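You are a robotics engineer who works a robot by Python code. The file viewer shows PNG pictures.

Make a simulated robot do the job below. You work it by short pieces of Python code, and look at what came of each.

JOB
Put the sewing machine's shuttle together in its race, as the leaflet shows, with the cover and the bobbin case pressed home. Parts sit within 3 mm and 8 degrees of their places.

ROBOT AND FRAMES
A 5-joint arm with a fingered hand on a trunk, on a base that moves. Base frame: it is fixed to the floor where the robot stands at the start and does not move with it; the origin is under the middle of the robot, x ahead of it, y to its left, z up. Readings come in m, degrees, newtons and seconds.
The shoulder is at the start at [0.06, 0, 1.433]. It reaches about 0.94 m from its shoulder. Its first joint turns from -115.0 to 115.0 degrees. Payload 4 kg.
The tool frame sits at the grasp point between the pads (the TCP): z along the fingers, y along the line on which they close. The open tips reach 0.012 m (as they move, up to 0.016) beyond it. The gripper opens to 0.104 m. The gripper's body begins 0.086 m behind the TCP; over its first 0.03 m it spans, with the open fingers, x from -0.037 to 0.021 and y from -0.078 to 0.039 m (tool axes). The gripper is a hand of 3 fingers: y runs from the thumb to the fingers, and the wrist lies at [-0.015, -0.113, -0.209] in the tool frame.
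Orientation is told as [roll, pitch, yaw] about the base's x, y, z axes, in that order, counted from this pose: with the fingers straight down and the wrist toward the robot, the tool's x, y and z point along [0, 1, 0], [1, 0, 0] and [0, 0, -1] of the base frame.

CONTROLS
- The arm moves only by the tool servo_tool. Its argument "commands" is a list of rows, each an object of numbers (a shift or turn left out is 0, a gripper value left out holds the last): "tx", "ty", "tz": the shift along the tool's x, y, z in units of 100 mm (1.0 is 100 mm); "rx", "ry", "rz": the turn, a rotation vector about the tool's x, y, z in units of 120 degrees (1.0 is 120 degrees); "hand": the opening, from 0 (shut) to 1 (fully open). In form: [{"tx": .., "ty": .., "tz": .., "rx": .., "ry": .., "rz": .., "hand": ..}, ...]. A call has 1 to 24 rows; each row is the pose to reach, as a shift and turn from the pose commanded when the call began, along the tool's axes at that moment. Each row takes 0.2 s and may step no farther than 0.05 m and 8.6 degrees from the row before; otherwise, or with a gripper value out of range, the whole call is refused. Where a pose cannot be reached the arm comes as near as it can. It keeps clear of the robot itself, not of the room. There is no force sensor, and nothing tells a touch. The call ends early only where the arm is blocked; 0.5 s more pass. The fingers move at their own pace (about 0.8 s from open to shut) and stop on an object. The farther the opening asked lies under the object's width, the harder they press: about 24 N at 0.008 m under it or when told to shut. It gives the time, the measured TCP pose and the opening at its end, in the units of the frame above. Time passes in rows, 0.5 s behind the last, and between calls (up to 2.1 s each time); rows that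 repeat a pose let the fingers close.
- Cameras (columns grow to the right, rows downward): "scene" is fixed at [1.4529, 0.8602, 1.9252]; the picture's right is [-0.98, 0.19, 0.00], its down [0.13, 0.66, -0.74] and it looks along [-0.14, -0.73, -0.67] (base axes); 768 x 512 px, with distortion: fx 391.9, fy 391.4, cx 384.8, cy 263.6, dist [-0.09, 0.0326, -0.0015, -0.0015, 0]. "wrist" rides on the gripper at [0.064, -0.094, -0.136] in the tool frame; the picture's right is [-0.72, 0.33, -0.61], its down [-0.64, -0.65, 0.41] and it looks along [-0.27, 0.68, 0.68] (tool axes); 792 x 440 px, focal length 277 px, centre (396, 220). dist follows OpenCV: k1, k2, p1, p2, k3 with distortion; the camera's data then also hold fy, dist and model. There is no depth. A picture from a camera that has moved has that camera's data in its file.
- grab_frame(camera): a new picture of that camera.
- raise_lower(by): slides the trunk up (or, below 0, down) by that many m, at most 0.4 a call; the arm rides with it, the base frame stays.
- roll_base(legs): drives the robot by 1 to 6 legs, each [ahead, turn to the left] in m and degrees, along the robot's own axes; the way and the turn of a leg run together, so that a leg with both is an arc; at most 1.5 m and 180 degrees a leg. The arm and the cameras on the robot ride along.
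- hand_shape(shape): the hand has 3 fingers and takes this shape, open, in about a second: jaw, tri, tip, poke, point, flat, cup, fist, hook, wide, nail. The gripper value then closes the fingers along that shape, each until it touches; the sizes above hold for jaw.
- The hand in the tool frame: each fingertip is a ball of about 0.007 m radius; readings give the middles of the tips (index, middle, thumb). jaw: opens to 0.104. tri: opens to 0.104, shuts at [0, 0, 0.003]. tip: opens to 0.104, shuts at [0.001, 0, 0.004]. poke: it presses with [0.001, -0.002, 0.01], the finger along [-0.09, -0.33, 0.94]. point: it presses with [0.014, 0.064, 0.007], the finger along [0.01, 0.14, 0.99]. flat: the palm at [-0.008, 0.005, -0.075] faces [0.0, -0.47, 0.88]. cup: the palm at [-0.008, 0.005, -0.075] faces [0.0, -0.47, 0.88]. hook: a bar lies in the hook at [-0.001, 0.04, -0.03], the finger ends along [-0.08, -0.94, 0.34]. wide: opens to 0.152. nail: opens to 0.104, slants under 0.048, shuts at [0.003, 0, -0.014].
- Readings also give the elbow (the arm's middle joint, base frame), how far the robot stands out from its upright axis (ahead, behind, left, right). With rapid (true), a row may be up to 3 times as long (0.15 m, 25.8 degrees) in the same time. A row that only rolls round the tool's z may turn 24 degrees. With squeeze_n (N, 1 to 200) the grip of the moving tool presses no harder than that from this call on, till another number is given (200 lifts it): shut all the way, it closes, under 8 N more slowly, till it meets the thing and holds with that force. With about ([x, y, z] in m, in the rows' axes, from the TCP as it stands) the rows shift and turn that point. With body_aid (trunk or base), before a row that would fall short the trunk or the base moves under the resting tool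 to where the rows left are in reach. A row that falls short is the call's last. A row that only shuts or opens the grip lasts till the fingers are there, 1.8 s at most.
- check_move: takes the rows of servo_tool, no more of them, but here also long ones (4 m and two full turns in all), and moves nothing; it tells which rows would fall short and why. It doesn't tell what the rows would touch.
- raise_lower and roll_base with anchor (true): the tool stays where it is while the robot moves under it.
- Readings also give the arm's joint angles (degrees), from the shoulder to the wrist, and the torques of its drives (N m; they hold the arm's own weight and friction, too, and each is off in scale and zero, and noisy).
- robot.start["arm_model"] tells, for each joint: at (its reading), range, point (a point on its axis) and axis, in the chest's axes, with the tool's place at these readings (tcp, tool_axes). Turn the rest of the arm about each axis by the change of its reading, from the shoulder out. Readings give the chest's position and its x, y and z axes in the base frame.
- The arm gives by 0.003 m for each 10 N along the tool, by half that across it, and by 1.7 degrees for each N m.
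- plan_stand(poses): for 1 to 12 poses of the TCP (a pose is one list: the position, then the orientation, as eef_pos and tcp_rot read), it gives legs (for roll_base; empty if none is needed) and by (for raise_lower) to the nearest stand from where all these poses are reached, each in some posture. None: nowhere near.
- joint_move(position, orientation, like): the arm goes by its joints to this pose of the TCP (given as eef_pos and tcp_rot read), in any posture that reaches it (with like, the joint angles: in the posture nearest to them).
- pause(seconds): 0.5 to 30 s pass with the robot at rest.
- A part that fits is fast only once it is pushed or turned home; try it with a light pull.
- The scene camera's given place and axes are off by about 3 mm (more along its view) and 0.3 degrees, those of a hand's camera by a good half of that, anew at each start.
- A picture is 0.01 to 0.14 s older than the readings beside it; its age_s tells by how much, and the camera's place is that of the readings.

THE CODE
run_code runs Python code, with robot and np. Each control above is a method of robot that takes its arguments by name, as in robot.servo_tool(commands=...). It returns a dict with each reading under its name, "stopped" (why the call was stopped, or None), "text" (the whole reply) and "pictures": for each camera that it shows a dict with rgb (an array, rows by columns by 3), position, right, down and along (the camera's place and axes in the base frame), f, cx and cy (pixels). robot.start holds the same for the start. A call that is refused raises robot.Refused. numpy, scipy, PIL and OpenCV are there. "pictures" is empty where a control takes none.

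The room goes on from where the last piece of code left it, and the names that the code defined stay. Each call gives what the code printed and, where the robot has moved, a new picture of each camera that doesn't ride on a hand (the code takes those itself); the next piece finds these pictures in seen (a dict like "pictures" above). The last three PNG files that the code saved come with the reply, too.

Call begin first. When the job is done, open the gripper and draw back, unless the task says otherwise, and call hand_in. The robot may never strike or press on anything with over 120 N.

Request:
begin()

```text
The code runs in /workdir/runs/start0.
time: 0.0
eef_pos: [0.3098, -0.1361, 0.9636]
tcp_rot: [3.1, -28.3, -35.1]
opening: 0.1036
shape: jaw
fingertips: [[0.0066, 0.0578, 0.0032], [-0.0112, 0.0583, 0.0046], [0.0001, -0.0599, 0.0011]]
joint angles: [32.2, 98.6, 0.0, 130.9, 0.0, -115.0, 3.1]
joint torques: [0.65, -15.73, -0.58, 4.08, -0.02, -0.64, 0.11]
elbow: [0.338, -0.1781, 1.3435]
trunk travel left (down, up): [-0.946, 0.044]
robot x, y, heading: [-0.002, 0.0018, -0.2]
stands out: [0.423, 0.286, 0.326, 0.326]
chest position: [-0.0005, 0.0006, 1.4393]
chest axes: [[1.0, 0.0, 0.0], [0.0, 1.0, 0.0], [0.0, 0.0, 1.0]]
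at 0 s; pictures: scene
```

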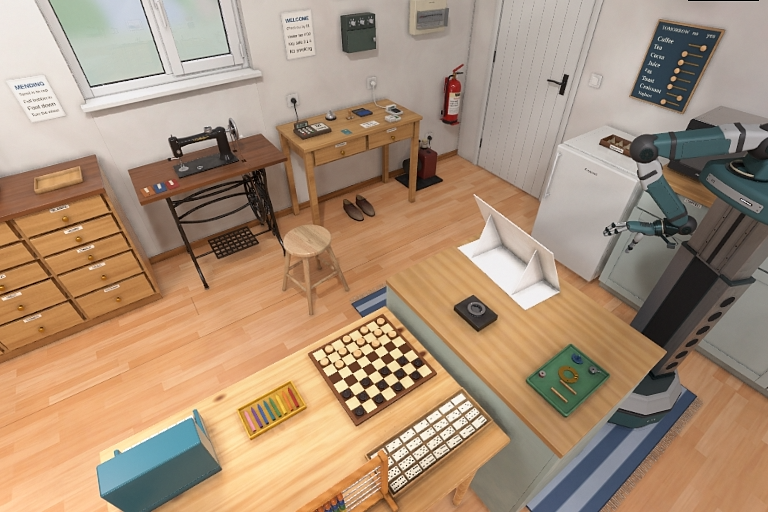

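```python
import json
from PIL import Image
s=robot.start
for k,v in s.items():
    if k!='pictures': print(k, v if k!='text' else '')
for c,p in s['pictures'].items():
    print(c,{k:v for k,v in p.items() if k!='rgb'})
r=robot.grab_frame(camera='wrist')
print(r['text'])
p=r['pictures']['wrist']
print({k:v for k,v in p.items() if k!='rgb'})
Image.fromarray(p['rgb']).save('w.png')
im=Image.fromarray(s['pictures']['scene']['rgb']).crop((430,180,690,440)).resize((1040,1040),Image.LANCZOS); im.save('s.png')
```

```text
stopped None
text 
time 0.0
eef_pos [0.3098, -0.1361, 0.9636]
tcp_rot [3.1, -28.3, -35.1]
opening 0.1036
shape jaw
fingertips [[0.0066, 0.0578, 0.0032], [-0.0112, 0.0583, 0.0046], [0.0001, -0.0599, 0.0011]]
joint angles [32.2, 98.6, 0.0, 130.9, 0.0, -115.0, 3.1]
joint torques [0.65, -15.73, -0.58, 4.08, -0.02, -0.64, 0.11]
elbow [0.338, -0.1781, 1.3435]
trunk travel left (down, up) [-0.946, 0.044]
robot x, y, heading [-0.002, 0.0018, -0.2]
stands out [0.423, 0.286, 0.326, 0.326]
chest position [-0.0005, 0.0006, 1.4393]
chest axes [[1.0, 0.0, 0.0], [0.0, 1.0, 0.0], [0.0, 0.0, 1.0]]
arm_model {'at': [32.24, 98.64, 0.0, 130.89, 0.0, -114.95, 3.1], 'range': [[-112.0, 112.0], [-18.0, 155.0], [0.0, 0.0], [2.0, 147.0], [0.0, 0.0], [-115.0, 115.0], [-172.0, 172.0]], 'point': [[0.06, 0.0, -0.1059], [0.06, 0.0, -0.0059], [0.1451, -0.0537, -0.0212], [0.339, -0.176, -0.0939], [0.2865, -0.1429, -0.196], [0.1313, -0.045, -0.3525], [0.1852, -0.079, -0.3816]], 'axis': [[0.0, 0.0, -1.0], [0.5334, 0.8458, 0.0], [0.0, 0.0, 0.0], [0.5334, 0.8458, 0.0], [0.0, 0.0, 0.0], [0.5334, 0.8458, 0.0], [0.7692, -0.4851, -0.416]], 'slides': [False, False, False, False, False, False, False], 'tcp': [0.3093, -0.1372, -0.4817], 'tool_axes': [[0.5517, 0.8326, 0.0492], [0.7204, -0.5055, 0.4748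], [0.4202, -0.2265, -0.8787]]}
scene {'position': array([1.4529, 0.8602, 1.9252]), 'right': array([-0.9819,  0.1893,  0.    ]), 'down': array([ 0.127 ,  0.6588, -0.7415]), 'along': array([-0.1404, -0.7281, -0.6709]), 'f': 391.9, 'cx': 384.8, 'cy': 263.6, 'fy': 391.4, 'dist': array([-0.09  ,  0.0326, -0.0015, -0.0015,  0.    ]), 'model': 'radial', 'age_s': 0.079}
wrist {'position': array([ 0.2182, -0.0064,  1.0417]), 'right': array([-0.4199, -0.6254,  0.6577]), 'down': array([-0.6526, -0.2956, -0.6976]), 'along': array([ 0.6307, -0.7222, -0.284 ]), 'f': 276.7, 'cx': 396.0, 'cy': 220.0, 'age_s': 0.104}
taken
{'position': array([ 0.2182, -0.0064,  1.0417]), 'right': array([-0.4199, -0.6254,  0.6577]), 'down': array([-0.6526, -0.2956, -0.6976]), 'along': array([ 0.6307, -0.7222, -0.284 ]), 'f': 276.7, 'cx': 396.0, 'cy': 220.0, 'age_s': 0.104}
at 0 s; pictures: w.png, s.png
```

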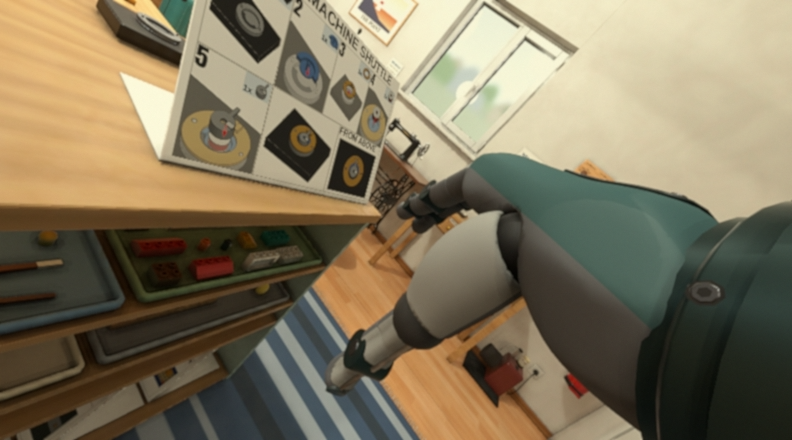

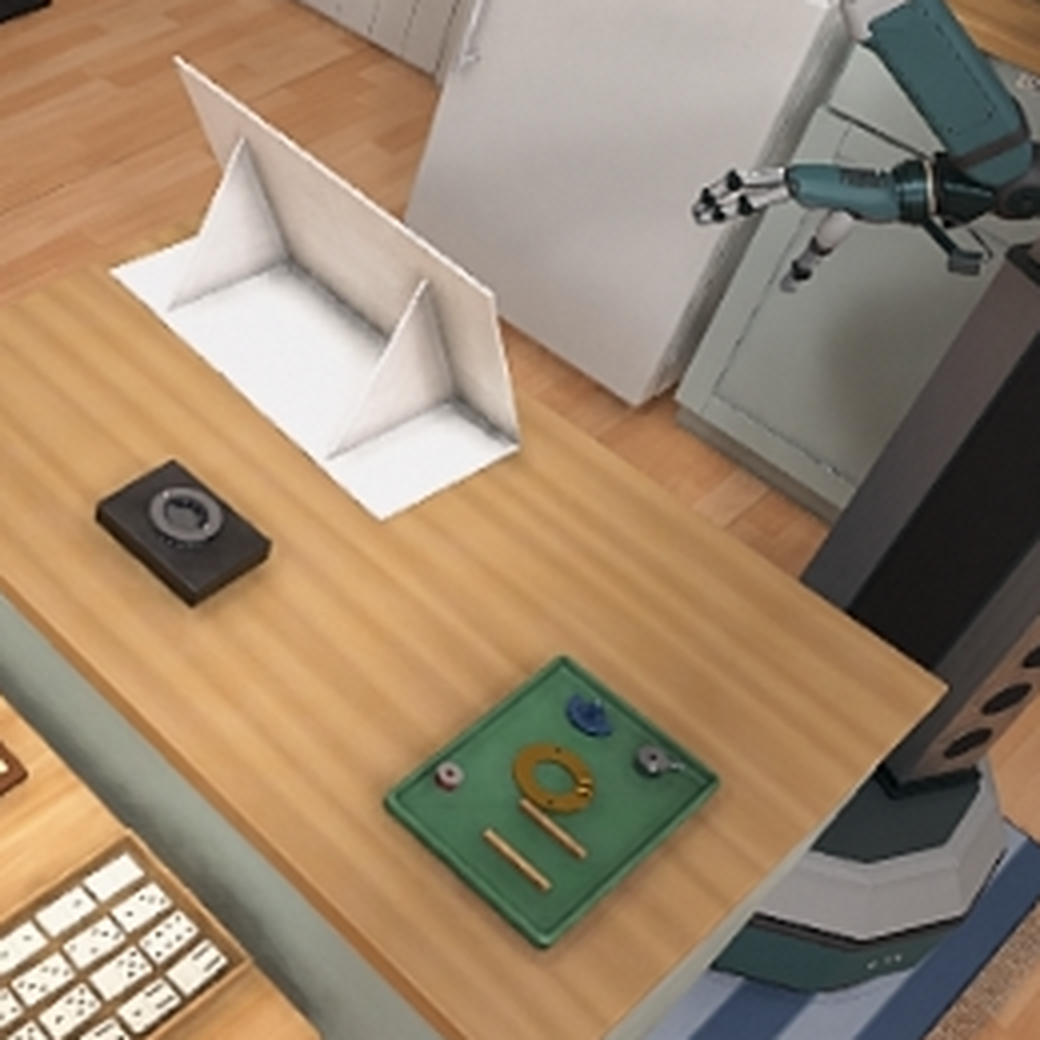

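```python
import cv2, pickle
from scipy.spatial.transform import Rotation as Rot
def ray(p,u,v):
    if 'dist' in p:
        K=np.array([[p['f'],0,p['cx']],[0,p.get('fy',p['f']),p['cy']],[0,0,1]])
        x,y=cv2.undistortPoints(np.array([[[u,v]]],float),K,np.array(p['dist']))[0,0]
    else:
        x=(u-p['cx'])/p['f']; y=(v-p['cy'])/p['f']
    d=np.array(p['right'])*x+np.array(p['down'])*y+np.array(p['along'])
    return np.array(p['position']),d/np.linalg.norm(d)
def onz(p,u,v,z):
    o,d=ray(p,u,v); return o+d*(z-o[2])/d[2]
def proj(p,X):
    X=np.atleast_2d(X)-np.array(p['position'])
    c=np.stack([X@p['right'],X@p['down'],X@p['along']],1)
    x=c[:,0]/c[:,2]; y=c[:,1]/c[:,2]
    if 'dist' in p:
        k1,k2,p1,p2,k3=p['dist']; r2=x*x+y*y
        f=1+k1*r2+k2*r2**2+k3*r2**3
        x,y=x*f+2*p1*x*y+p2*(r2+2*x*x), y*f+p1*(r2+2*y*y)+2*p2*x*y
    return np.stack([x*p['f']+p['cx'],y*p.get('fy',p['f'])+p['cy']],1)
def tri(obs):
    A=np.zeros((3,3));b=np.zeros(3)
    for p,u,v in obs:
        o,d=ray(p,u,v); M=np.eye(3)-np.outer(d,d); A+=M;b+=M@o
    X=np.linalg.solve(A,b)
    return X,[np.round(proj(p,X)[0]-[u,v],1) for p,u,v in obs]
sc=s['pictures']['scene']; w0=p
def cs(x,y): return (430+x/4-.5,180+y/4-.5)
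print(tri([(sc,*cs(519,447)),(w0,162,160)]))
print(tri([(sc,*cs(382,519)),(w0,120,72)]))
for z in [.9,.85]:
  print(z)
  for n,uv in dict(race=cs(185,515),tray1=cs(563,655),tray2=cs(720,780),tray3=cs(543,945),tray4=cs(385,803),corner=cs(948,686),c2=(386,280),c3=(562,459),lf1=cs(519,447),lf2=cs(382,519),lf3=cs(110,271)).items():
    print(n,onz(sc,*uv,z).round(3))
Image.fromarray(w0['rgb']).crop((150,0,430,220)).resize((1400,1100),Image.LANCZOS).save('w.png')
```

```text
(array([ 0.57459128, -0.04604217,  0.82293698]), [array([-0.2, -0.4]), array([-1.7,  0.1])])
(array([0.75394897, 0.01663472, 0.82443176]), [array([-0. , -0.1]), array([-0.2, -0. ])])
0.9
race [0.971 0.036 0.9  ]
tray1 [0.72  0.242 0.9  ]
tray2 [0.66  0.375 0.9  ]
tray3 [0.864 0.466 0.9  ]
tray4 [0.924 0.337 0.9  ]
corner [0.42  0.338 0.9  ]
c2 [ 1.251 -0.162  0.9  ]
c3 [0.932 0.573 0.9  ]
lf1 [0.636 0.019 0.9  ]
lf2 [0.802 0.075 0.9  ]
lf3 [ 0.928 -0.294  0.9  ]
0.85
race [ 0.948 -0.004  0.85 ]
tray1 [0.684 0.211 0.85 ]
tray2 [0.622 0.351 0.85 ]
tray3 [0.835 0.447 0.85 ]
tray4 [0.898 0.311 0.85 ]
corner [0.37  0.313 0.85 ]
c2 [ 1.241 -0.212  0.85 ]
c3 [0.906 0.559 0.85 ]
lf1 [ 0.596 -0.022  0.85 ]
lf2 [0.77  0.036 0.85 ]
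lf3 [ 0.903 -0.351  0.85 ]
at 0 s; pictures: w.png
```

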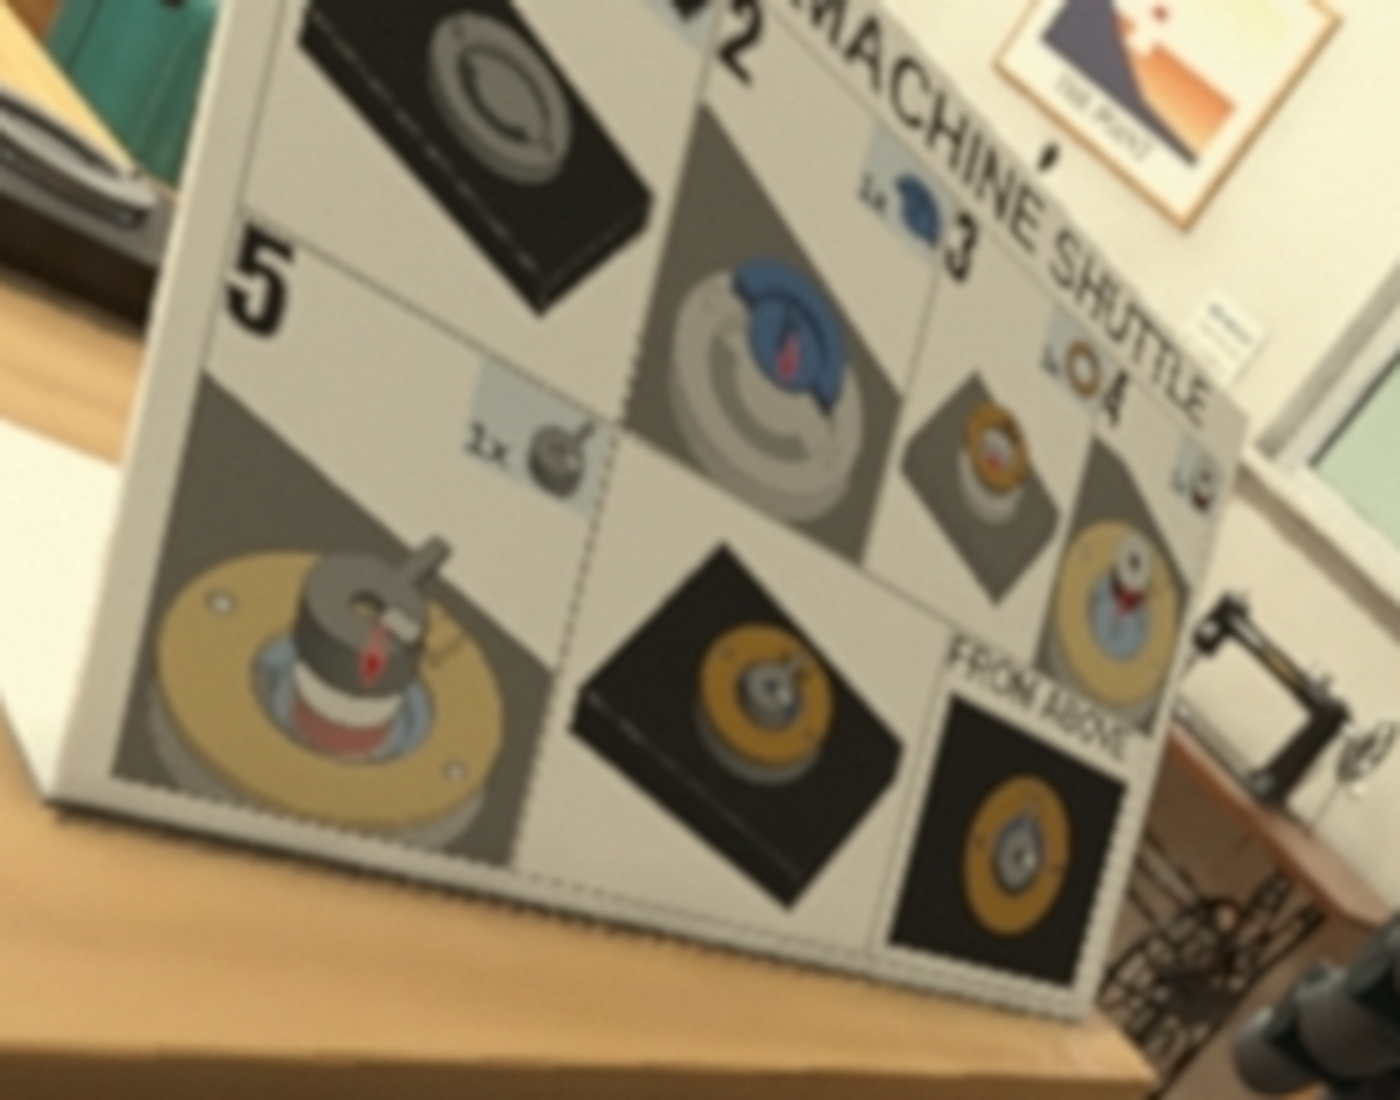

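```python
from scipy.optimize import least_squares
AM=s['arm_model']
R0=np.array([[0,1,0],[1,0,0],[0,0,-1.]]).T
def rpy2R(rpy): return Rot.from_euler('xyz',rpy,degrees=True).as_matrix()@R0
def R2rpy(R): return Rot.from_matrix(R@R0.T).as_euler('xyz',degrees=True)
print(rpy2R(s['tcp_rot']).T.round(3))
J=[0,1,3,5,6]
def orth(M):
    u,_,vt=np.linalg.svd(M); return u@vt
def fkc(q):
    R=np.eye(3);t=np.zeros(3); pts=[]
    for j,qq in zip(J,q):
        a=np.array(AM['axis'][j]);a/=np.linalg.norm(a);pt=np.array(AM['point'][j])
        pts.append(R@pt+t)
        Rj=Rot.from_rotvec(a*np.radians(qq-AM['at'][j])).as_matrix()
        t=R@(pt-Rj@pt)+t;R=R@Rj
    return R@np.array(AM['tcp'])+t,R@orth(np.array(AM['tool_axes']).T),pts
for q in [[0,0,0,0,0],[0,90,0,0,0],[0,90,90,0,0]]:
    a=fkc(q);print(a[0].round(4),a[1].T.round(3),np.round(a[2],3))
z=.823
for n,uv in dict(tray1=cs(563,655),tray2=cs(720,780),tray3=cs(543,945),tray4=cs(385,803),corner=cs(948,686),c2=(386,280),c3=(562,459),lf1=cs(519,447),lf2=cs(382,519),lf3=cs(110,271),hook=cs(588,715),case=cs(655,760),cover=cs(553,778),bob=cs(449,775)).items():
    print(n,onz(sc,*uv,z).round(3))
print('race',onz(sc,*cs(185,515),.855))
print(onz(w0,367,201,z),onz(w0,381,213,z),onz(w0,0,207,z))
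print(tri([(sc,*cs(177,57)),(w0,399,82)]))
for n,uv in dict(fr1=(530,243),fr2=(590,282),cab1=(600,283),cab2=(700,352),cab3=(767,397),tleg=(458,503),cnt=(525,511),stool1=(310,313),stool2=(348,290)).items(): print(n,onz(sc,*uv,0).round(2))
print('table corner',onz(sc,510,437,.75),onz(sc,386,306,.75))
```

```text
[[ 0.553  0.832  0.048]
 [ 0.72  -0.506  0.474]
 [ 0.418 -0.228 -0.879]]
[0.0954 0.015  0.9235] [[-0.     1.     0.   ]
 [-0.799 -0.     0.602]
 [ 0.602  0.     0.799]] [[ 0.06   0.    -0.106]
 [ 0.06   0.    -0.006]
 [ 0.097 -0.     0.333]
 [ 0.06  -0.     0.688]
 [ 0.06  -0.     0.758]]
[ 0.9894  0.0151 -0.0413] [[-0.     1.     0.   ]
 [ 0.602 -0.     0.799]
 [ 0.799  0.    -0.602]] [[ 0.06   0.    -0.106]
 [ 0.06   0.    -0.006]
 [ 0.399 -0.    -0.043]
 [ 0.754  0.    -0.006]
 [ 0.824 -0.    -0.006]]
[ 0.4014  0.0151 -0.6334] [[ 0.     1.    -0.   ]
 [ 0.799 -0.    -0.602]
 [-0.602 -0.    -0.799]] [[ 0.06   0.    -0.106]
 [ 0.06   0.    -0.006]
 [ 0.399 -0.    -0.043]
 [ 0.437 -0.    -0.398]
 [ 0.437 -0.    -0.468]]
tray1 [0.665 0.195 0.823]
tray2 [0.601 0.338 0.823]
tray3 [0.819 0.436 0.823]
tray4 [0.884 0.298 0.823]
corner [0.342 0.299 0.823]
c2 [ 1.236 -0.239  0.823]
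c3 [0.893 0.552 0.823]
lf1 [ 0.575 -0.044  0.823]
lf2 [0.753 0.016 0.823]
lf3 [ 0.889 -0.381  0.823]
hook [0.676 0.256 0.823]
case [0.644 0.309 0.823]
cover [0.737 0.306 0.823]
bob [0.821 0.285 0.823]
race [ 9.49929386e-01 -4.28872623e-04  8.55000000e-01]
[ 0.73408112 -0.46265431  0.823     ] [ 0.70336558 -0.49941995  0.823     ] [0.44970246 0.02784592 0.823     ]
(array([ 0.84845425, -0.39117582,  1.08820371]), [array([ 0.1, -0.2]), array([-0.3,  0.1])])
fr1 [-0.12 -1.25 -0.  ]
fr2 [-0.35 -0.76  0.  ]
cab1 [-0.42 -0.73  0.  ]
cab2 [-0.69 -0.07  0.  ]
cab3 [-0.84  0.27  0.  ]
tleg [1.03 0.4  0.  ]
cnt [0.75 0.49 0.  ]
stool1 [ 1.61 -0.85  0.  ]
stool2 [ 1.35 -1.01  0.  ]
table corner [0.98060141 0.43468842 0.75      ] [ 1.25011402 -0.16591941  0.75      ]
at 0 s; pictures: none, as the robot has not moved
```

```python
ST=dict(s)
def upd(r):
    global ST
    if 'eef_pos' in r:
        ST=dict(r)
    return r
def show(r=None):
    r=r or ST
    print('t',r['time'],'pos',r['eef_pos'],'rpy',r['tcp_rot'],'open',r['opening'],'q',[r['joint angles'][j] for j in J],'base',r['robot x, y, heading'],'chestz',r['chest position'][2],'stop',r.get('stopped'))
def chest(st=None):
    st=st or ST
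    h=np.radians(st['robot x, y, heading'][2])
    return np.array(st['chest position']),orth(np.array(st['chest axes']).T)
def fk(q,st=None):
    c,Rc=chest(st);p,R,pts=fkc(q)
    return c+Rc@p,Rc@R,[c+Rc@x for x in pts]
def curq(): return np.array([ST['joint angles'][j] for j in J])
def cur(): return np.array(ST['eef_pos']),rpy2R(ST['tcp_rot'])
def Rz(a): return Rot.from_euler('z',a,degrees=True).as_matrix()
AX=np.array([0,.6018,.7986]);AX/=np.linalg.norm(AX); WR=np.array([-0.015,-0.113,-0.209])
def Raz(az,tilt=0,roll=0):
    # tilt: extra pitch up from fingers straight down ; roll about the wrist axis
    return Rz(az)@Rot.from_euler('y',-tilt,degrees=True).as_matrix()@R0@Rot.from_rotvec(AX*np.radians(roll)).as_matrix()
def shoulder(st=None):
    c,Rc=chest(st);return c+Rc@np.array([.06,0,-.006])
def feas(p,tilt=0,roll=0,sh=None,pt=np.zeros(3)):
    sh=shoulder() if sh is None else sh
    az=np.degrees(np.arctan2(p[1]-sh[1],p[0]-sh[0]))
    for i in range(30):
        R=Raz(az,tilt,roll); w=np.array(p)+R@(WR-pt)
        az+=0.7*((np.degrees(np.arctan2(w[1]-sh[1],w[0]-sh[0]))-az+180)%360-180)
    return Raz(az,tilt,roll),az
LO=np.array([AM['range'][j][0] for j in J]);HI=np.array([AM['range'][j][1] for j in J])
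def ik(p,R,q0=None,st=None):
    q0=curq() if q0 is None else q0
    def f(q):
        pp,RR,_=fk(q,st);return np.r_[(pp-p)*1000,np.degrees(Rot.from_matrix(RR@R.T).as_rotvec())*3]
    o=least_squares(f,np.clip(q0,LO+.1,HI-.1),bounds=(LO,HI))
    return o.x,np.linalg.norm(o.fun[:3]),np.linalg.norm(o.fun[3:])/3
CAMP=np.array([0.064,-0.094,-0.136])
pp,RR=cur()
CAMR=RR.T@np.stack([w0['right'],w0['down'],w0['along']],1); print(CAMR.T, RR.T@(w0['position']-pp))
def camat(p,R):
    M=R@CAMR
    return dict(position=p+R@CAMP,right=M[:,0],down=M[:,1],along=M[:,2],f=276.7,cx=396,cy=220)
LF=np.array([[.575,-.046,.823],[.734,-.463,.823],[.848,-.391,1.088],[.689,.026,1.088]])
LF[3]=LF[0]+LF[2]-LF[1]
print(proj(sc,LF),cs(494,294))
n=np.cross(LF[1]-LF[0],LF[3]-LF[0]);n/=np.linalg.norm(n);print(n)
for P,t,ro in [([.52,-.27,1.05],40,-40),([.52,-.27,1.05],40,40),([.52,-.22,1.03],35,40),([.55,-.3,1.0],40,50)]:
    R,az=feas(P,t,ro);print(P,az,ik(P,R),proj(camat(P,R),LF).round(0).tolist(),(P-LF[0])@n,camat(P,R)['position'])
print(ST.keys())
```

```text
[[-0.72110892  0.32595464 -0.61136402]
 [-0.64007574 -0.65117627  0.4076572 ]
 [-0.26527684  0.68532622  0.67820904]] [ 0.06091751 -0.0946233  -0.13655676]
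[[559.00897977 290.90747899]
 [483.03992442 232.14603333]
 [473.9186727  193.64051683]
 [563.00427507 255.71278471]] (553.0, 253.0)
[-0.83615047 -0.31881996  0.44632525]
[0.52, -0.27, 1.05] -29.221682513085675 (array([ 29.24008958,  73.37992321, 116.32596582, -86.70793792,
       -40.00827427]), np.float64(0.016209681534854324), np.float64(0.017532507066424684)) [[-560.0, -303.0], [247.0, 284.0], [395.0, 187.0], [357.0, -385.0]] 0.21871977855667538 [ 0.39853544 -0.14088834  1.05213109]
[0.52, -0.27, 1.05] -34.12488038952255 (array([ 34.1160492 ,  76.69655465, 114.35018772, -88.0506503 ,
        39.99933198]), np.float64(0.009636861943756864), np.float64(0.010303218352700715)) [[-185.0, 985.0], [359.0, 312.0], [286.0, 159.0], [-1839.0, 268.0]] 0.21871977855667538 [ 0.4204489  -0.14857348  1.13229932]
[0.52, -0.22, 1.03] -29.451864948494297 (array([ 29.44258009,  77.12150515, 116.66050339, -85.78591636,
        40.00044442]), np.float64(0.009967238957453547), np.float64(0.010468438064639157)) [[72.0, 634.0], [391.0, 277.0], [331.0, 130.0], [-508.0, 134.0]] 0.19385227547647887 [ 0.417632   -0.11089594  1.12510572]
[0.55, -0.3, 1.0] -35.17579468423946 (array([ 35.16423783,  85.89922404,  99.13353911, -82.03672906,
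        49.9998702 ]), np.float64(0.011547652081276338), np.float64(0.013254541276745966)) [[-406.0, 1590.0], [369.0, 297.0], [253.0, 137.0], [5242.0, -301.0]] 0.18088360101596618 [ 0.44896393 -0.1848127   1.08917173]
dict_keys(['stopped', 'text', 'time', 'eef_pos', 'tcp_rot', 'opening', 'shape', 'fingertips', 'joint angles', 'joint torques', 'elbow', 'trunk travel left (down, up)', 'robot x, y, heading', 'stands out', 'chest position', 'chest axes', 'pictures', 'arm_model'])
at 0 s; pictures: none, as the robot has not moved
```

```python
LF=np.array([[.575,-.045,.823],[.711,-.441,.823],[.848,-.391,1.088],[.712,.005,1.088]])
r=upd(robot.roll_base(legs=[[0,-70],[0.40,0],[0,85]]));show();print(r['text'])
```

```text
t 9.1 pos [0.4689, -0.4258, 0.969] rpy [3.2, -28.5, -19.9] open 0.1036 q [32.2, 98.0, 131.8, -115.2, 3.1] base [0.133, -0.3762, 15.3] chestz 1.4388 stop None
time: 9.1
eef_pos: [0.4689, -0.4258, 0.969]
tcp_rot: [3.2, -28.5, -19.9]
opening: 0.1036
shape: jaw
fingertips: [[0.0066, 0.0578, 0.0032], [-0.0112, 0.0583, 0.0046], [0.0001, -0.0599, 0.0011]]
joint angles: [32.2, 98.0, 0.0, 131.8, 0.0, -115.2, 3.1]
joint torques: [0.97, -15.75, -0.56, 4.01, -0.04, -0.63, 0.08]
elbow: [0.509, -0.4535, 1.3468]
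trunk travel left (down, up): [-0.946, 0.044]
robot x, y, heading: [0.133, -0.3762, 15.3]
stands out: [0.424, 0.286, 0.326, 0.326]
chest position: [0.1349, -0.3753, 1.4388]
chest axes: [[0.9644, 0.2643, 0.0], [-0.2643, 0.9644, -0.0001], [0.0, 0.0001, 1.0]]
at 9 s; pictures: scene
```

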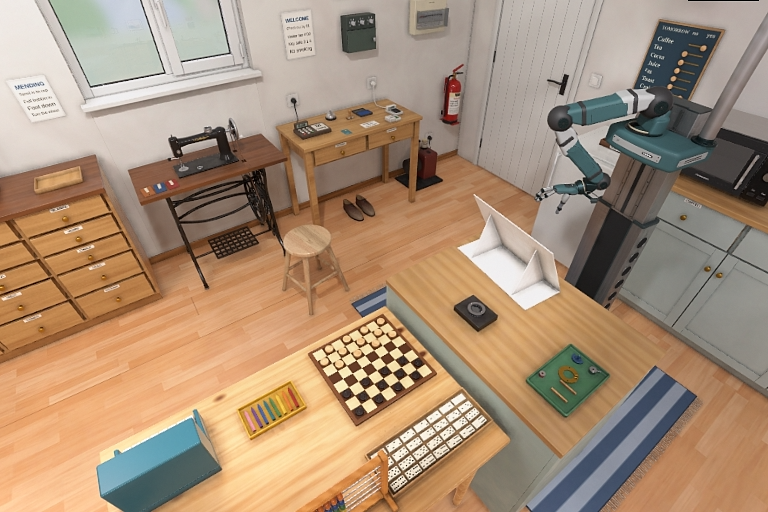

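```python
def params(R):
    a=R@AX; az=np.degrees(np.arctan2(a[1],a[0]))
    q=curq(); h=ST['robot x, y, heading'][2]
    azq=h-q[0]
    def f(x): return Rot.from_matrix(Raz(*x)@R.T).as_rotvec()
    o=least_squares(f,[azq,143-(q[1]+q[2]+q[3]),q[4]])
    return o.x
def rows_for(poses,p0,R0_,hand=None):
    rows=[]
    for p,R in poses:
        d=R0_.T@(np.array(p)-p0)/.1; rv=np.degrees(Rot.from_matrix(R0_.T@R).as_rotvec())/120
        row=dict(tx=d[0],ty=d[1],tz=d[2],rx=rv[0],ry=rv[1],rz=rv[2])
        row={k:float(v) for k,v in row.items()}
        if hand is not None: row['hand']=float(hand)
        rows.append(row)
    return rows
def plan(P,tilt,roll,step=.03,astep=6):
    p0,Rc=cur(); az,t0,r0=params(Rc); P=np.array(P,float)
    Rf,azf=feas(P,tilt,roll)
    n=int(max(np.linalg.norm(P-p0)/step,(abs(tilt-t0)+abs(roll-r0)+abs(azf-az))/astep*.8,1)+.999)
    while True:
        poses=[]
        for i in range(1,n+1):
            f=i/n; p=p0+(P-p0)*f
            poses.append((p,feas(p,t0+(tilt-t0)*f,r0+(roll-r0)*f)[0]))
        Rs=[Rc]+[x[1] for x in poses]
        if max(np.degrees(Rot.from_matrix(Rs[i].T@Rs[i+1]).magnitude()) for i in range(n))<7.5 or n>200: return poses
        n+=1
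def go(P,tilt=0,roll=0,step=.03,astep=6,hand=None,quiet=False,**kw):
    poses=plan(P,tilt,roll,step,astep)
    while poses:
        ch,poses=poses[:20],poses[20:]
        p0,Rc=cur()
        r=upd(robot.servo_tool(commands=rows_for(ch,p0,Rc,hand),**kw))
        if r['stopped']: print('STOP',r['text']);break
    if not quiet: show()
    return r
PICS={}
def snap(name,cam='wrist',save=True):
    r=robot.grab_frame(camera=cam);p=dict(r['pictures'][cam]);p['st']={k:v for k,v in ST.items() if k not in('pictures','arm_model')}
    PICS[name]=p
    if save: Image.fromarray(p['rgb']).save(name+'.png')
    return p
n=np.cross(LF[1]-LF[0],LF[3]-LF[0]);n/=np.linalg.norm(n);print(n)
print(params(cur()[1]))
for P,t,ro in [([.56,-.33,1.03],15,-40),([.58,-.33,1.0],20,-40),([.58,-.33,1.0],20,0),([.56,-.33,1.0],20,-20)]:
    R,az=feas(P,t,ro);print(P,az,ik(P,R),proj(camat(P,R),LF).round(0).tolist(),(P-LF[0])@n,camat(P,R)['position'])
```

```text
[-0.82862379 -0.28457787  0.4820768 ]
[-17.09339639  28.56888662   3.08866428]
[0.56, -0.33, 1.03] 6.349368873910316 (array([  8.99528256,  65.40703235, 140.06425625, -77.47320614,
       -40.01033817]), np.float64(0.01897860765452658), np.float64(0.018305345746597774)) [[159.0, -23.0], [304.0, 332.0], [501.0, 270.0], [459.0, -77.0]] 0.19332394794155244 [ 0.40273103 -0.29378757  1.10336983]
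[0.58, -0.33, 1.0] 6.022878287420017 (array([  9.32072025,  73.5920501 , 132.9975572 , -83.5914929 ,
       -40.00832645]), np.float64(0.018840218536376286), np.float64(0.017833482045866676)) [[127.0, -72.0], [298.0, 345.0], [506.0, 270.0], [473.0, -101.0]] 0.16228916793707432 [ 0.41715698 -0.29350214  1.05981686]
[0.58, -0.33, 1.0] 2.1343309150560192 (array([ 1.31940863e+01,  7.38745223e+01,  1.32921747e+02, -8.37989289e+01,
        9.18882922e-04]), np.float64(0.005043328441282631), np.float64(0.004762172938740378)) [[-132.0, 152.0], [373.0, 332.0], [489.0, 150.0], [131.0, -245.0]] 0.16228916793707432 [ 0.44286418 -0.27106639  1.0956483 ]
[0.56, -0.33, 1.0] 4.281792632073087 (array([ 11.05562981,  74.76662764, 135.30968548, -87.07863127,
       -20.00466372]), np.float64(0.013950149005319311), np.float64(0.012599870600578841)) [[23.0, 17.0], [344.0, 335.0], [506.0, 207.0], [347.0, -163.0]] 0.17886164381037817 [ 0.40875701 -0.27869079  1.07694754]
at 9 s; pictures: none, as the robot has not moved
```

```python
go([.55,-.36,1.03],25,-40)
go([.59,-.35,1.05],30,-50)
p=snap('L1')
print(proj(p,LF))
pp,RR=cur(); print(RR.T@(p['position']-pp))
```

```text
Traceback (most recent call last):
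  File "code7", line 2, in <module>
    go([.55,-.36,1.03],25,-40)
    ~~^^^^^^^^^^^^^^^^^^^^^^^^
  File "code6", line 35, in go
    r=upd(robot.servo_tool(commands=rows_for(ch,p0,Rc,hand),**kw))
          ~~~~~~~~~~~~~~~~^^^^^^^^^^^^^^^^^^^^^^^^^^^^^^^^^^^^^^^
Refused: row 1 steps farther than a row can; nothing moved
at 9 s; pictures: scene
```

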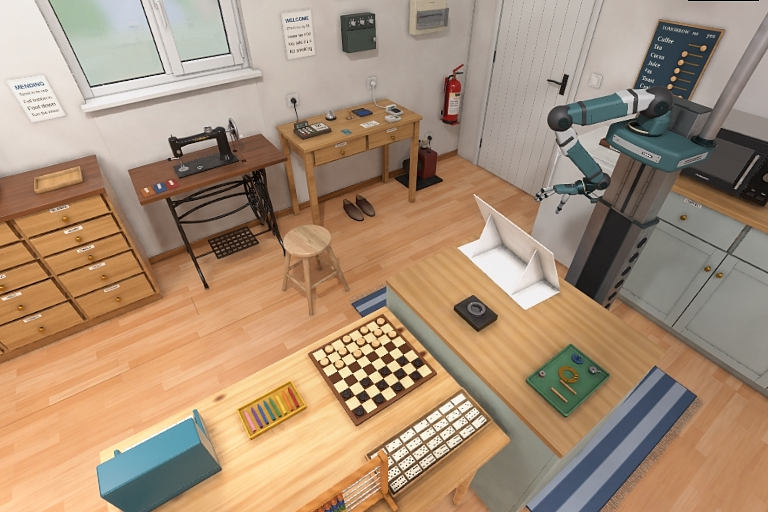

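```python
def feas(p,tilt=0,roll=0,sh=None,pt=np.zeros(3)):
    sh=shoulder() if sh is None else sh
    d=np.array(p)[:2]-sh[:2]; o=Raz(0,tilt,roll)@(WR-pt)
    az=np.degrees(np.arctan2(d[1],d[0])+np.arcsin(o[1]/np.linalg.norm(d)))
    return Raz(az,tilt,roll),az
print(feas(cur()[0],28.57,3.09)[1])
print(len(plan([.55,-.36,1.03],25,-40)))
go([.55,-.36,1.03],25,-40)
go([.59,-.35,1.05],30,-50)
p=snap('L1')
print(proj(p,LF))
pp,RR=cur(); print(RR.T@(p['position']-pp))
```

```text
-16.922905046687546
9
t 11.3 pos [0.5485, -0.3601, 1.0327] rpy [-36.2, -14.9, 33.9] open 0.1036 q [13.6, 75.4, 139.5, -97.0, -40.2] base [0.133, -0.3762, 15.3] chestz 1.4388 stop None
t 13.3 pos [0.5914, -0.3487, 1.0432] rpy [-46.3, -13.8, 43.0] open 0.1036 q [11.3, 74.3, 135.0, -96.1, -49.8] base [0.133, -0.3762, 15.3] chestz 1.4388 stop None
[[  62.09316596 -199.0312494 ]
 [ 207.98557481  326.20996839]
 [ 437.90213525  271.05106786]
 [ 452.8783226   -83.29508929]]
[ 0.06393118 -0.09500317 -0.13570133]
at 13 s; pictures: scene, L1.png
```

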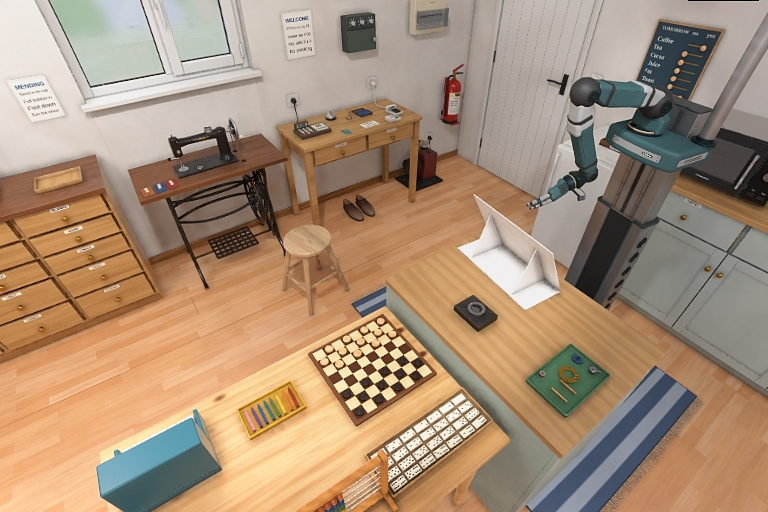

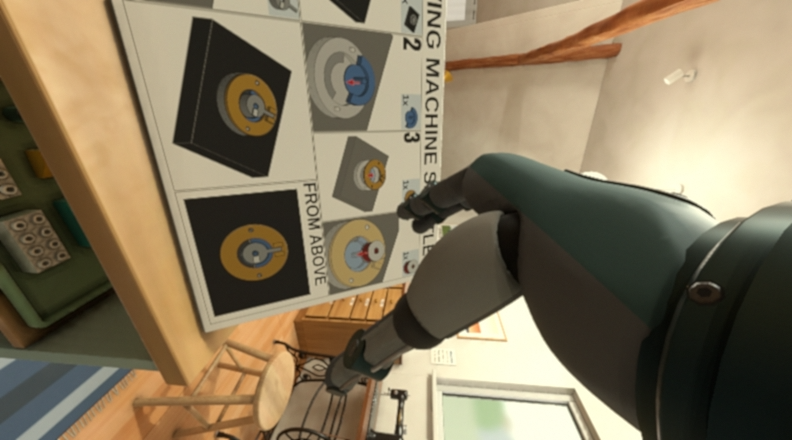

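```python
r=upd(robot.pause(seconds=1));show()
def rect(p,O,ex,ey,w,h,res,interp=cv2.INTER_CUBIC):
    # picture of plane: O + ex*i*res + ey*j*res
    ii,jj=np.meshgrid(np.arange(int(w/res)),np.arange(int(h/res)))
    X=np.array(O)+ii.reshape(-1,1)*res*np.array(ex)+jj.reshape(-1,1)*res*np.array(ey)
    uv=proj(p,X).astype(np.float32).reshape(ii.shape+(2,))
    return cv2.remap(p['rgb'],uv[...,0],uv[...,1],interp)
ex=LF[1]-LF[0];ex/=np.linalg.norm(ex);ey=LF[0]-LF[3];ey/=np.linalg.norm(ey)
def lfpt(a,b,d): return LF[3]+ex*a+ey*b+n*d
for a,b,d,t,ro in [(.30,.12,.075,20,-10),(.30,.2,.075,20,10),(.25,.12,.075,20,20),(.18,.15,.075,20,20),(.2,.2,.075,20,10)]:
    P=lfpt(a,b,d);R,az=feas(P,t,ro);print(P.round(3),round(az),ik(P,R)[0].round(),proj(camat(P,R),LF).round(0).tolist())
go(lfpt(.33,.14,.09),20,20)
p=snap('L2');Image.fromarray(rect(p,LF[3]-ex*.01-ey*.01,ex,ey,.44,.32,.0003)).save('r.png')
```

```text
t 14.3 pos [0.5914, -0.3487, 1.0434] rpy [-46.3, -13.8, 43.0] open 0.1036 q [11.3, 74.3, 135.0, -96.1, -49.8] base [0.133, -0.3762, 15.3] chestz 1.4388 stop None
[ 0.693 -0.32   1.019] 4 [ 12.  66. 120. -63. -10.] [[-690.0, 93.0], [313.0, 437.0], [506.0, 221.0], [33.0, -457.0]]
[ 0.657 -0.333  0.949] 1 [ 15.  80. 115. -72.  10.] [[-695.0, 287.0], [407.0, 354.0], [517.0, 95.0], [-449.0, -868.0]]
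[ 0.677 -0.273  1.019] 7 [  8.  68. 121. -66.  20.] [[-209.0, 505.0], [445.0, 415.0], [521.0, 169.0], [-129.0, -131.0]]
[ 0.64  -0.211  0.993] 15 [  0.  73. 121. -71.  20.] [[42.0, 388.0], [505.0, 418.0], [595.0, 180.0], [172.0, -53.0]]
[ 0.624 -0.239  0.949] 13 [  2.  80. 118. -75.  10.] [[-1.0, 261.0], [481.0, 398.0], [601.0, 170.0], [230.0, -177.0]]
t 17.2 pos [0.6814, -0.357, 1.0098] rpy [17.5, -17.3, -19.4] open 0.1036 q [18.0, 70.4, 119.7, -66.9, 20.0] base [0.133, -0.3762, 15.3] chestz 1.4388 stop None
at 17 s; pictures: scene, L2.png, r.png
```

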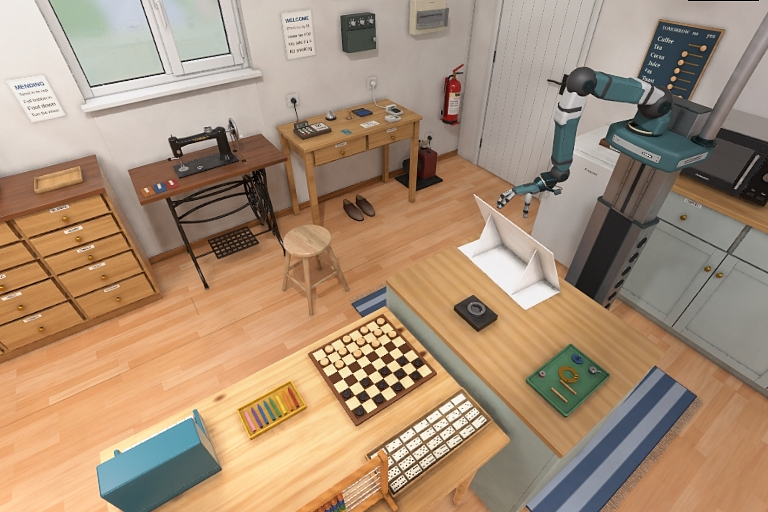

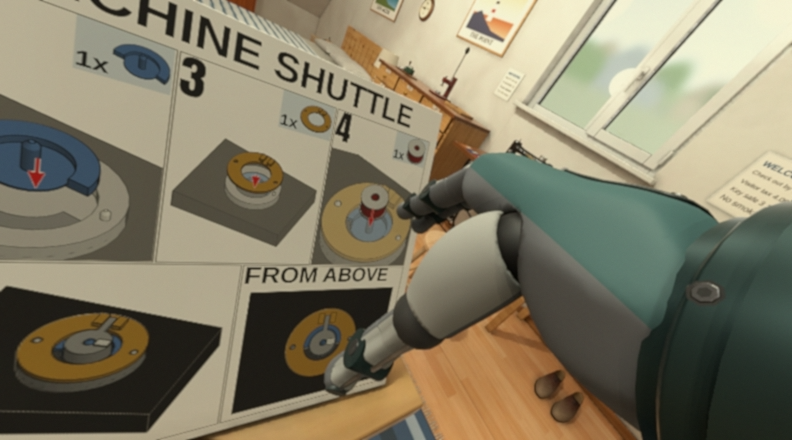

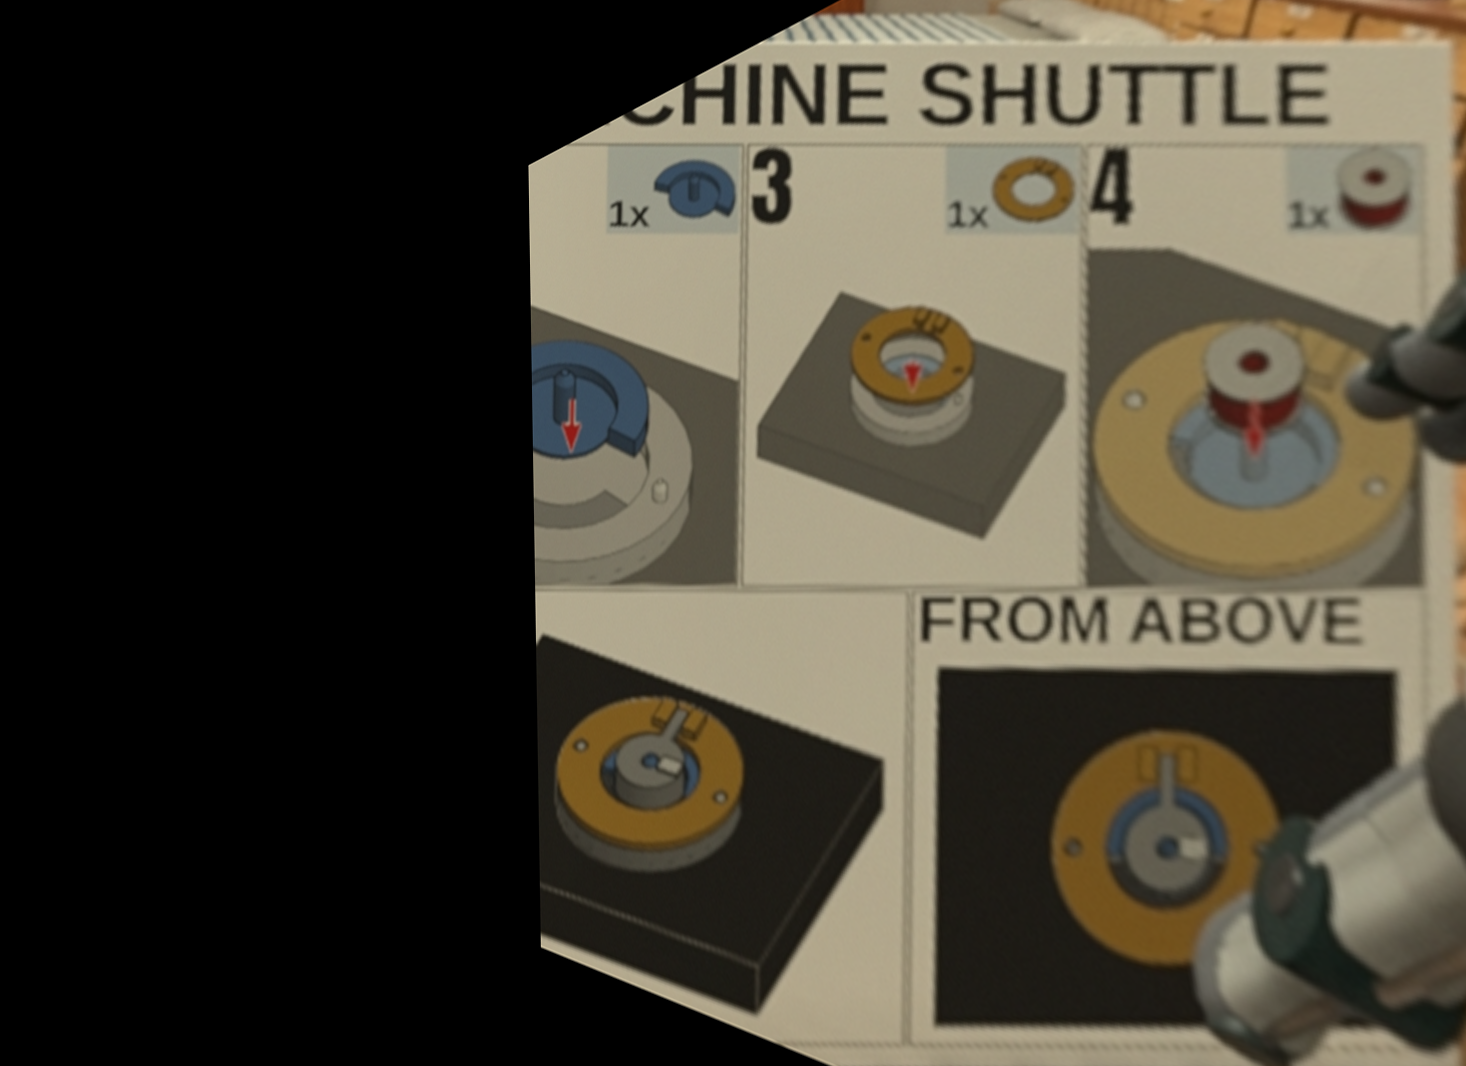

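```python
print(lfpt(.33,.14,.09))
go(lfpt(.20,.14,.09),20,20);print(lfpt(.20,.14,.09))
p=snap('L3',save=False);Image.fromarray(rect(p,LF[3]-ex*.01-ey*.01,ex,ey,.30,.32,.00025)).save('r1.png')
go(lfpt(.19,.21,.09),20,25);print(lfpt(.19,.21,.09))
p=snap('L4',save=False);Image.fromarray(rect(p,LF[3]-ex*.01+ey*.13,ex,ey,.30,.18,.0002)).save('r2.png')
```

```text
[ 0.68120287 -0.35586091  1.00873407]
t 18.6 pos [0.638, -0.2337, 1.0089] rpy [17.1, -17.5, -3.7] open 0.1036 q [2.8, 71.1, 123.4, -71.4, 19.6] base [0.133, -0.3762, 15.3] chestz 1.4388 stop None
[ 0.63897721 -0.23290972  1.00873407]
t 19.7 pos [0.6034, -0.2333, 0.9477] rpy [21.8, -16.5, -7.6] open 0.1036 q [2.1, 83.6, 118.2, -79.1, 25.1] base [0.133, -0.3762, 15.3] chestz 1.4388 stop None
[ 0.60402448 -0.23502296  0.94740766]
at 20 s; pictures: scene, r1.png, r2.png
```

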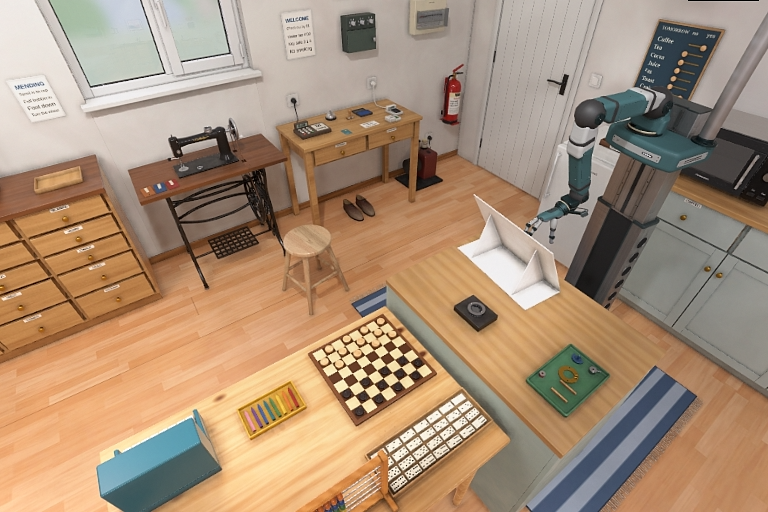

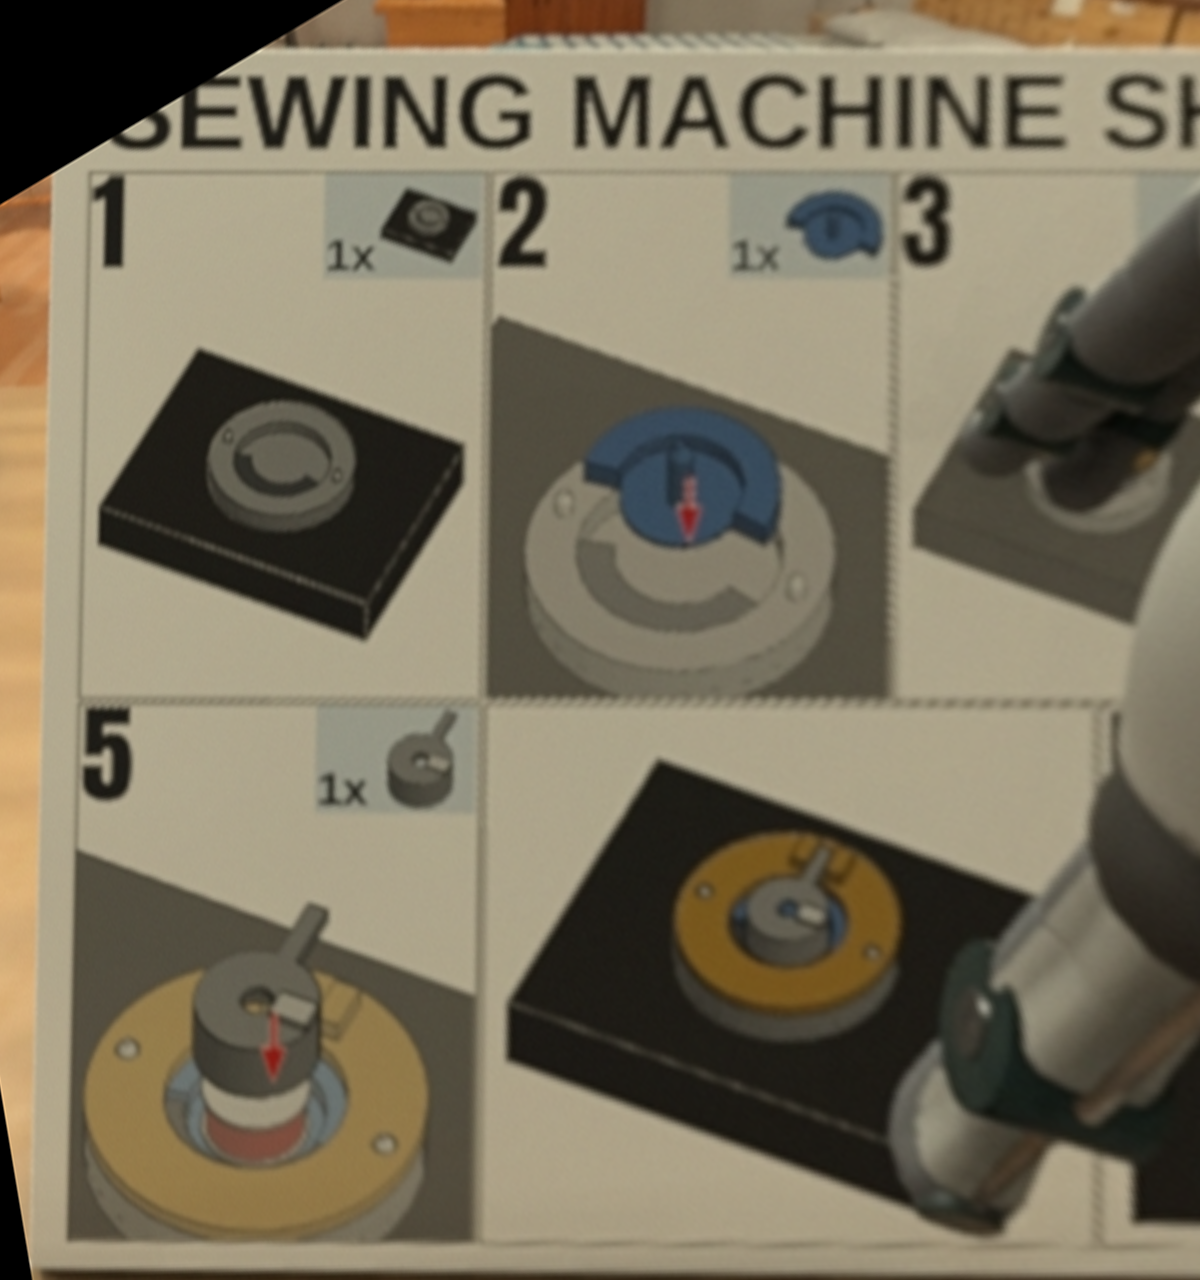

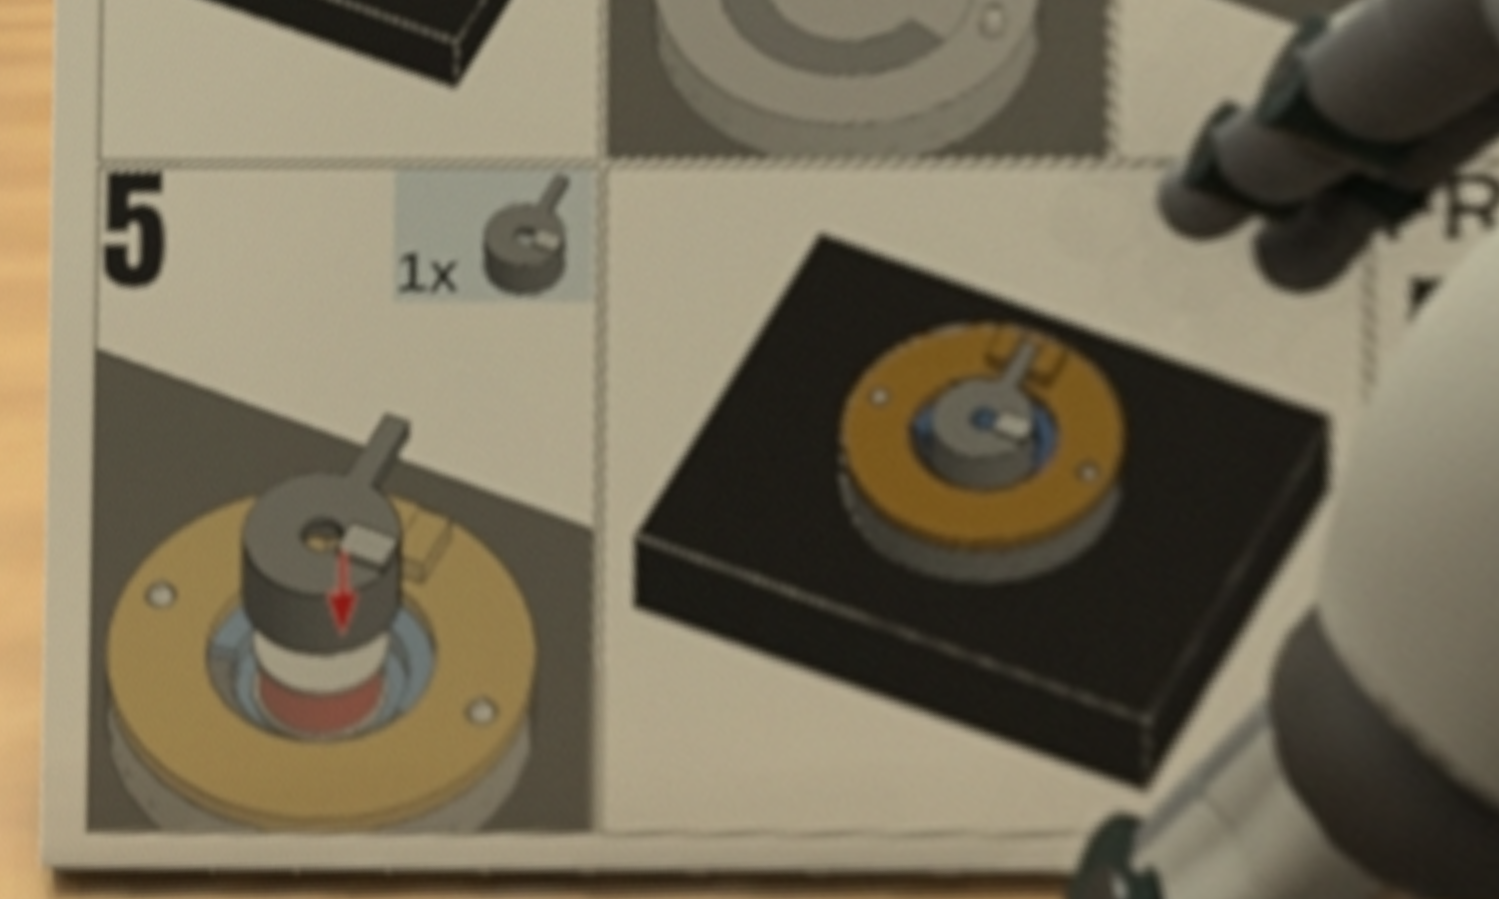

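```python
A0=np.array([.342,.299]); HU=24.3
eu=np.array([np.cos(np.radians(HU)),np.sin(np.radians(HU))]);ev=np.array([-eu[1],eu[0]])
def uv(p): d=np.array(p[:2])-A0; return np.array([d@eu,d@ev])
def xy(u,v): return A0+eu*u+ev*v
def wrap(a): return (a+180)%360-180
def drive(xyt,head,back=False):
    b=ST['robot x, y, heading']; d=np.array(xyt)-b[:2]; L=np.linalg.norm(d)
    h=np.degrees(np.arctan2(d[1],d[0]))
    if back: h=wrap(h+180);L=-L
    legs=[[0,float(wrap(h-b[2]))],[float(L),0],[0,float(wrap(head-h))]] if abs(L)>.003 else [[0,float(wrap(head-b[2]))]]
    legs=[l for l in legs if abs(l[0])>.001 or abs(l[1])>.2]
    r=upd(robot.roll_base(legs=legs));show();print('uv',uv(r['robot x, y, heading']).round(3),'stands',r['stands out'])
    return r
go([.55,-.25,1.0],20,10)
go([.58,-.24,1.16],10,0)
drive(xy(-.44,-.15),HU)
p=snap('T0')
```

```text
t 20.8 pos [0.5507, -0.2499, 1.0006] rpy [8.9, -19.4, 5.3] open 0.1036 q [1.5, 76.6, 133.3, -86.9, 10.0] base [0.133, -0.3762, 15.3] chestz 1.4388 stop None
t 22.8 pos [0.5804, -0.2417, 1.1585] rpy [0.0, -10.1, 14.6] open 0.1035 q [0.6, 34.0, 146.0, -47.0, 0.0] base [0.133, -0.3762, 15.3] chestz 1.4388 stop None
t 32.8 pos [0.4236, 0.1878, 1.159] rpy [0.0, -10.1, 23.5] open 0.1035 q [0.7, 33.9, 145.9, -46.9, -0.1] base [0.005, -0.0123, 24.3] chestz 1.4382 stop None
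uv [-0.435 -0.145] stands [0.539, 0.286, 0.326, 0.326]
at 33 s; pictures: scene, T0.png
```

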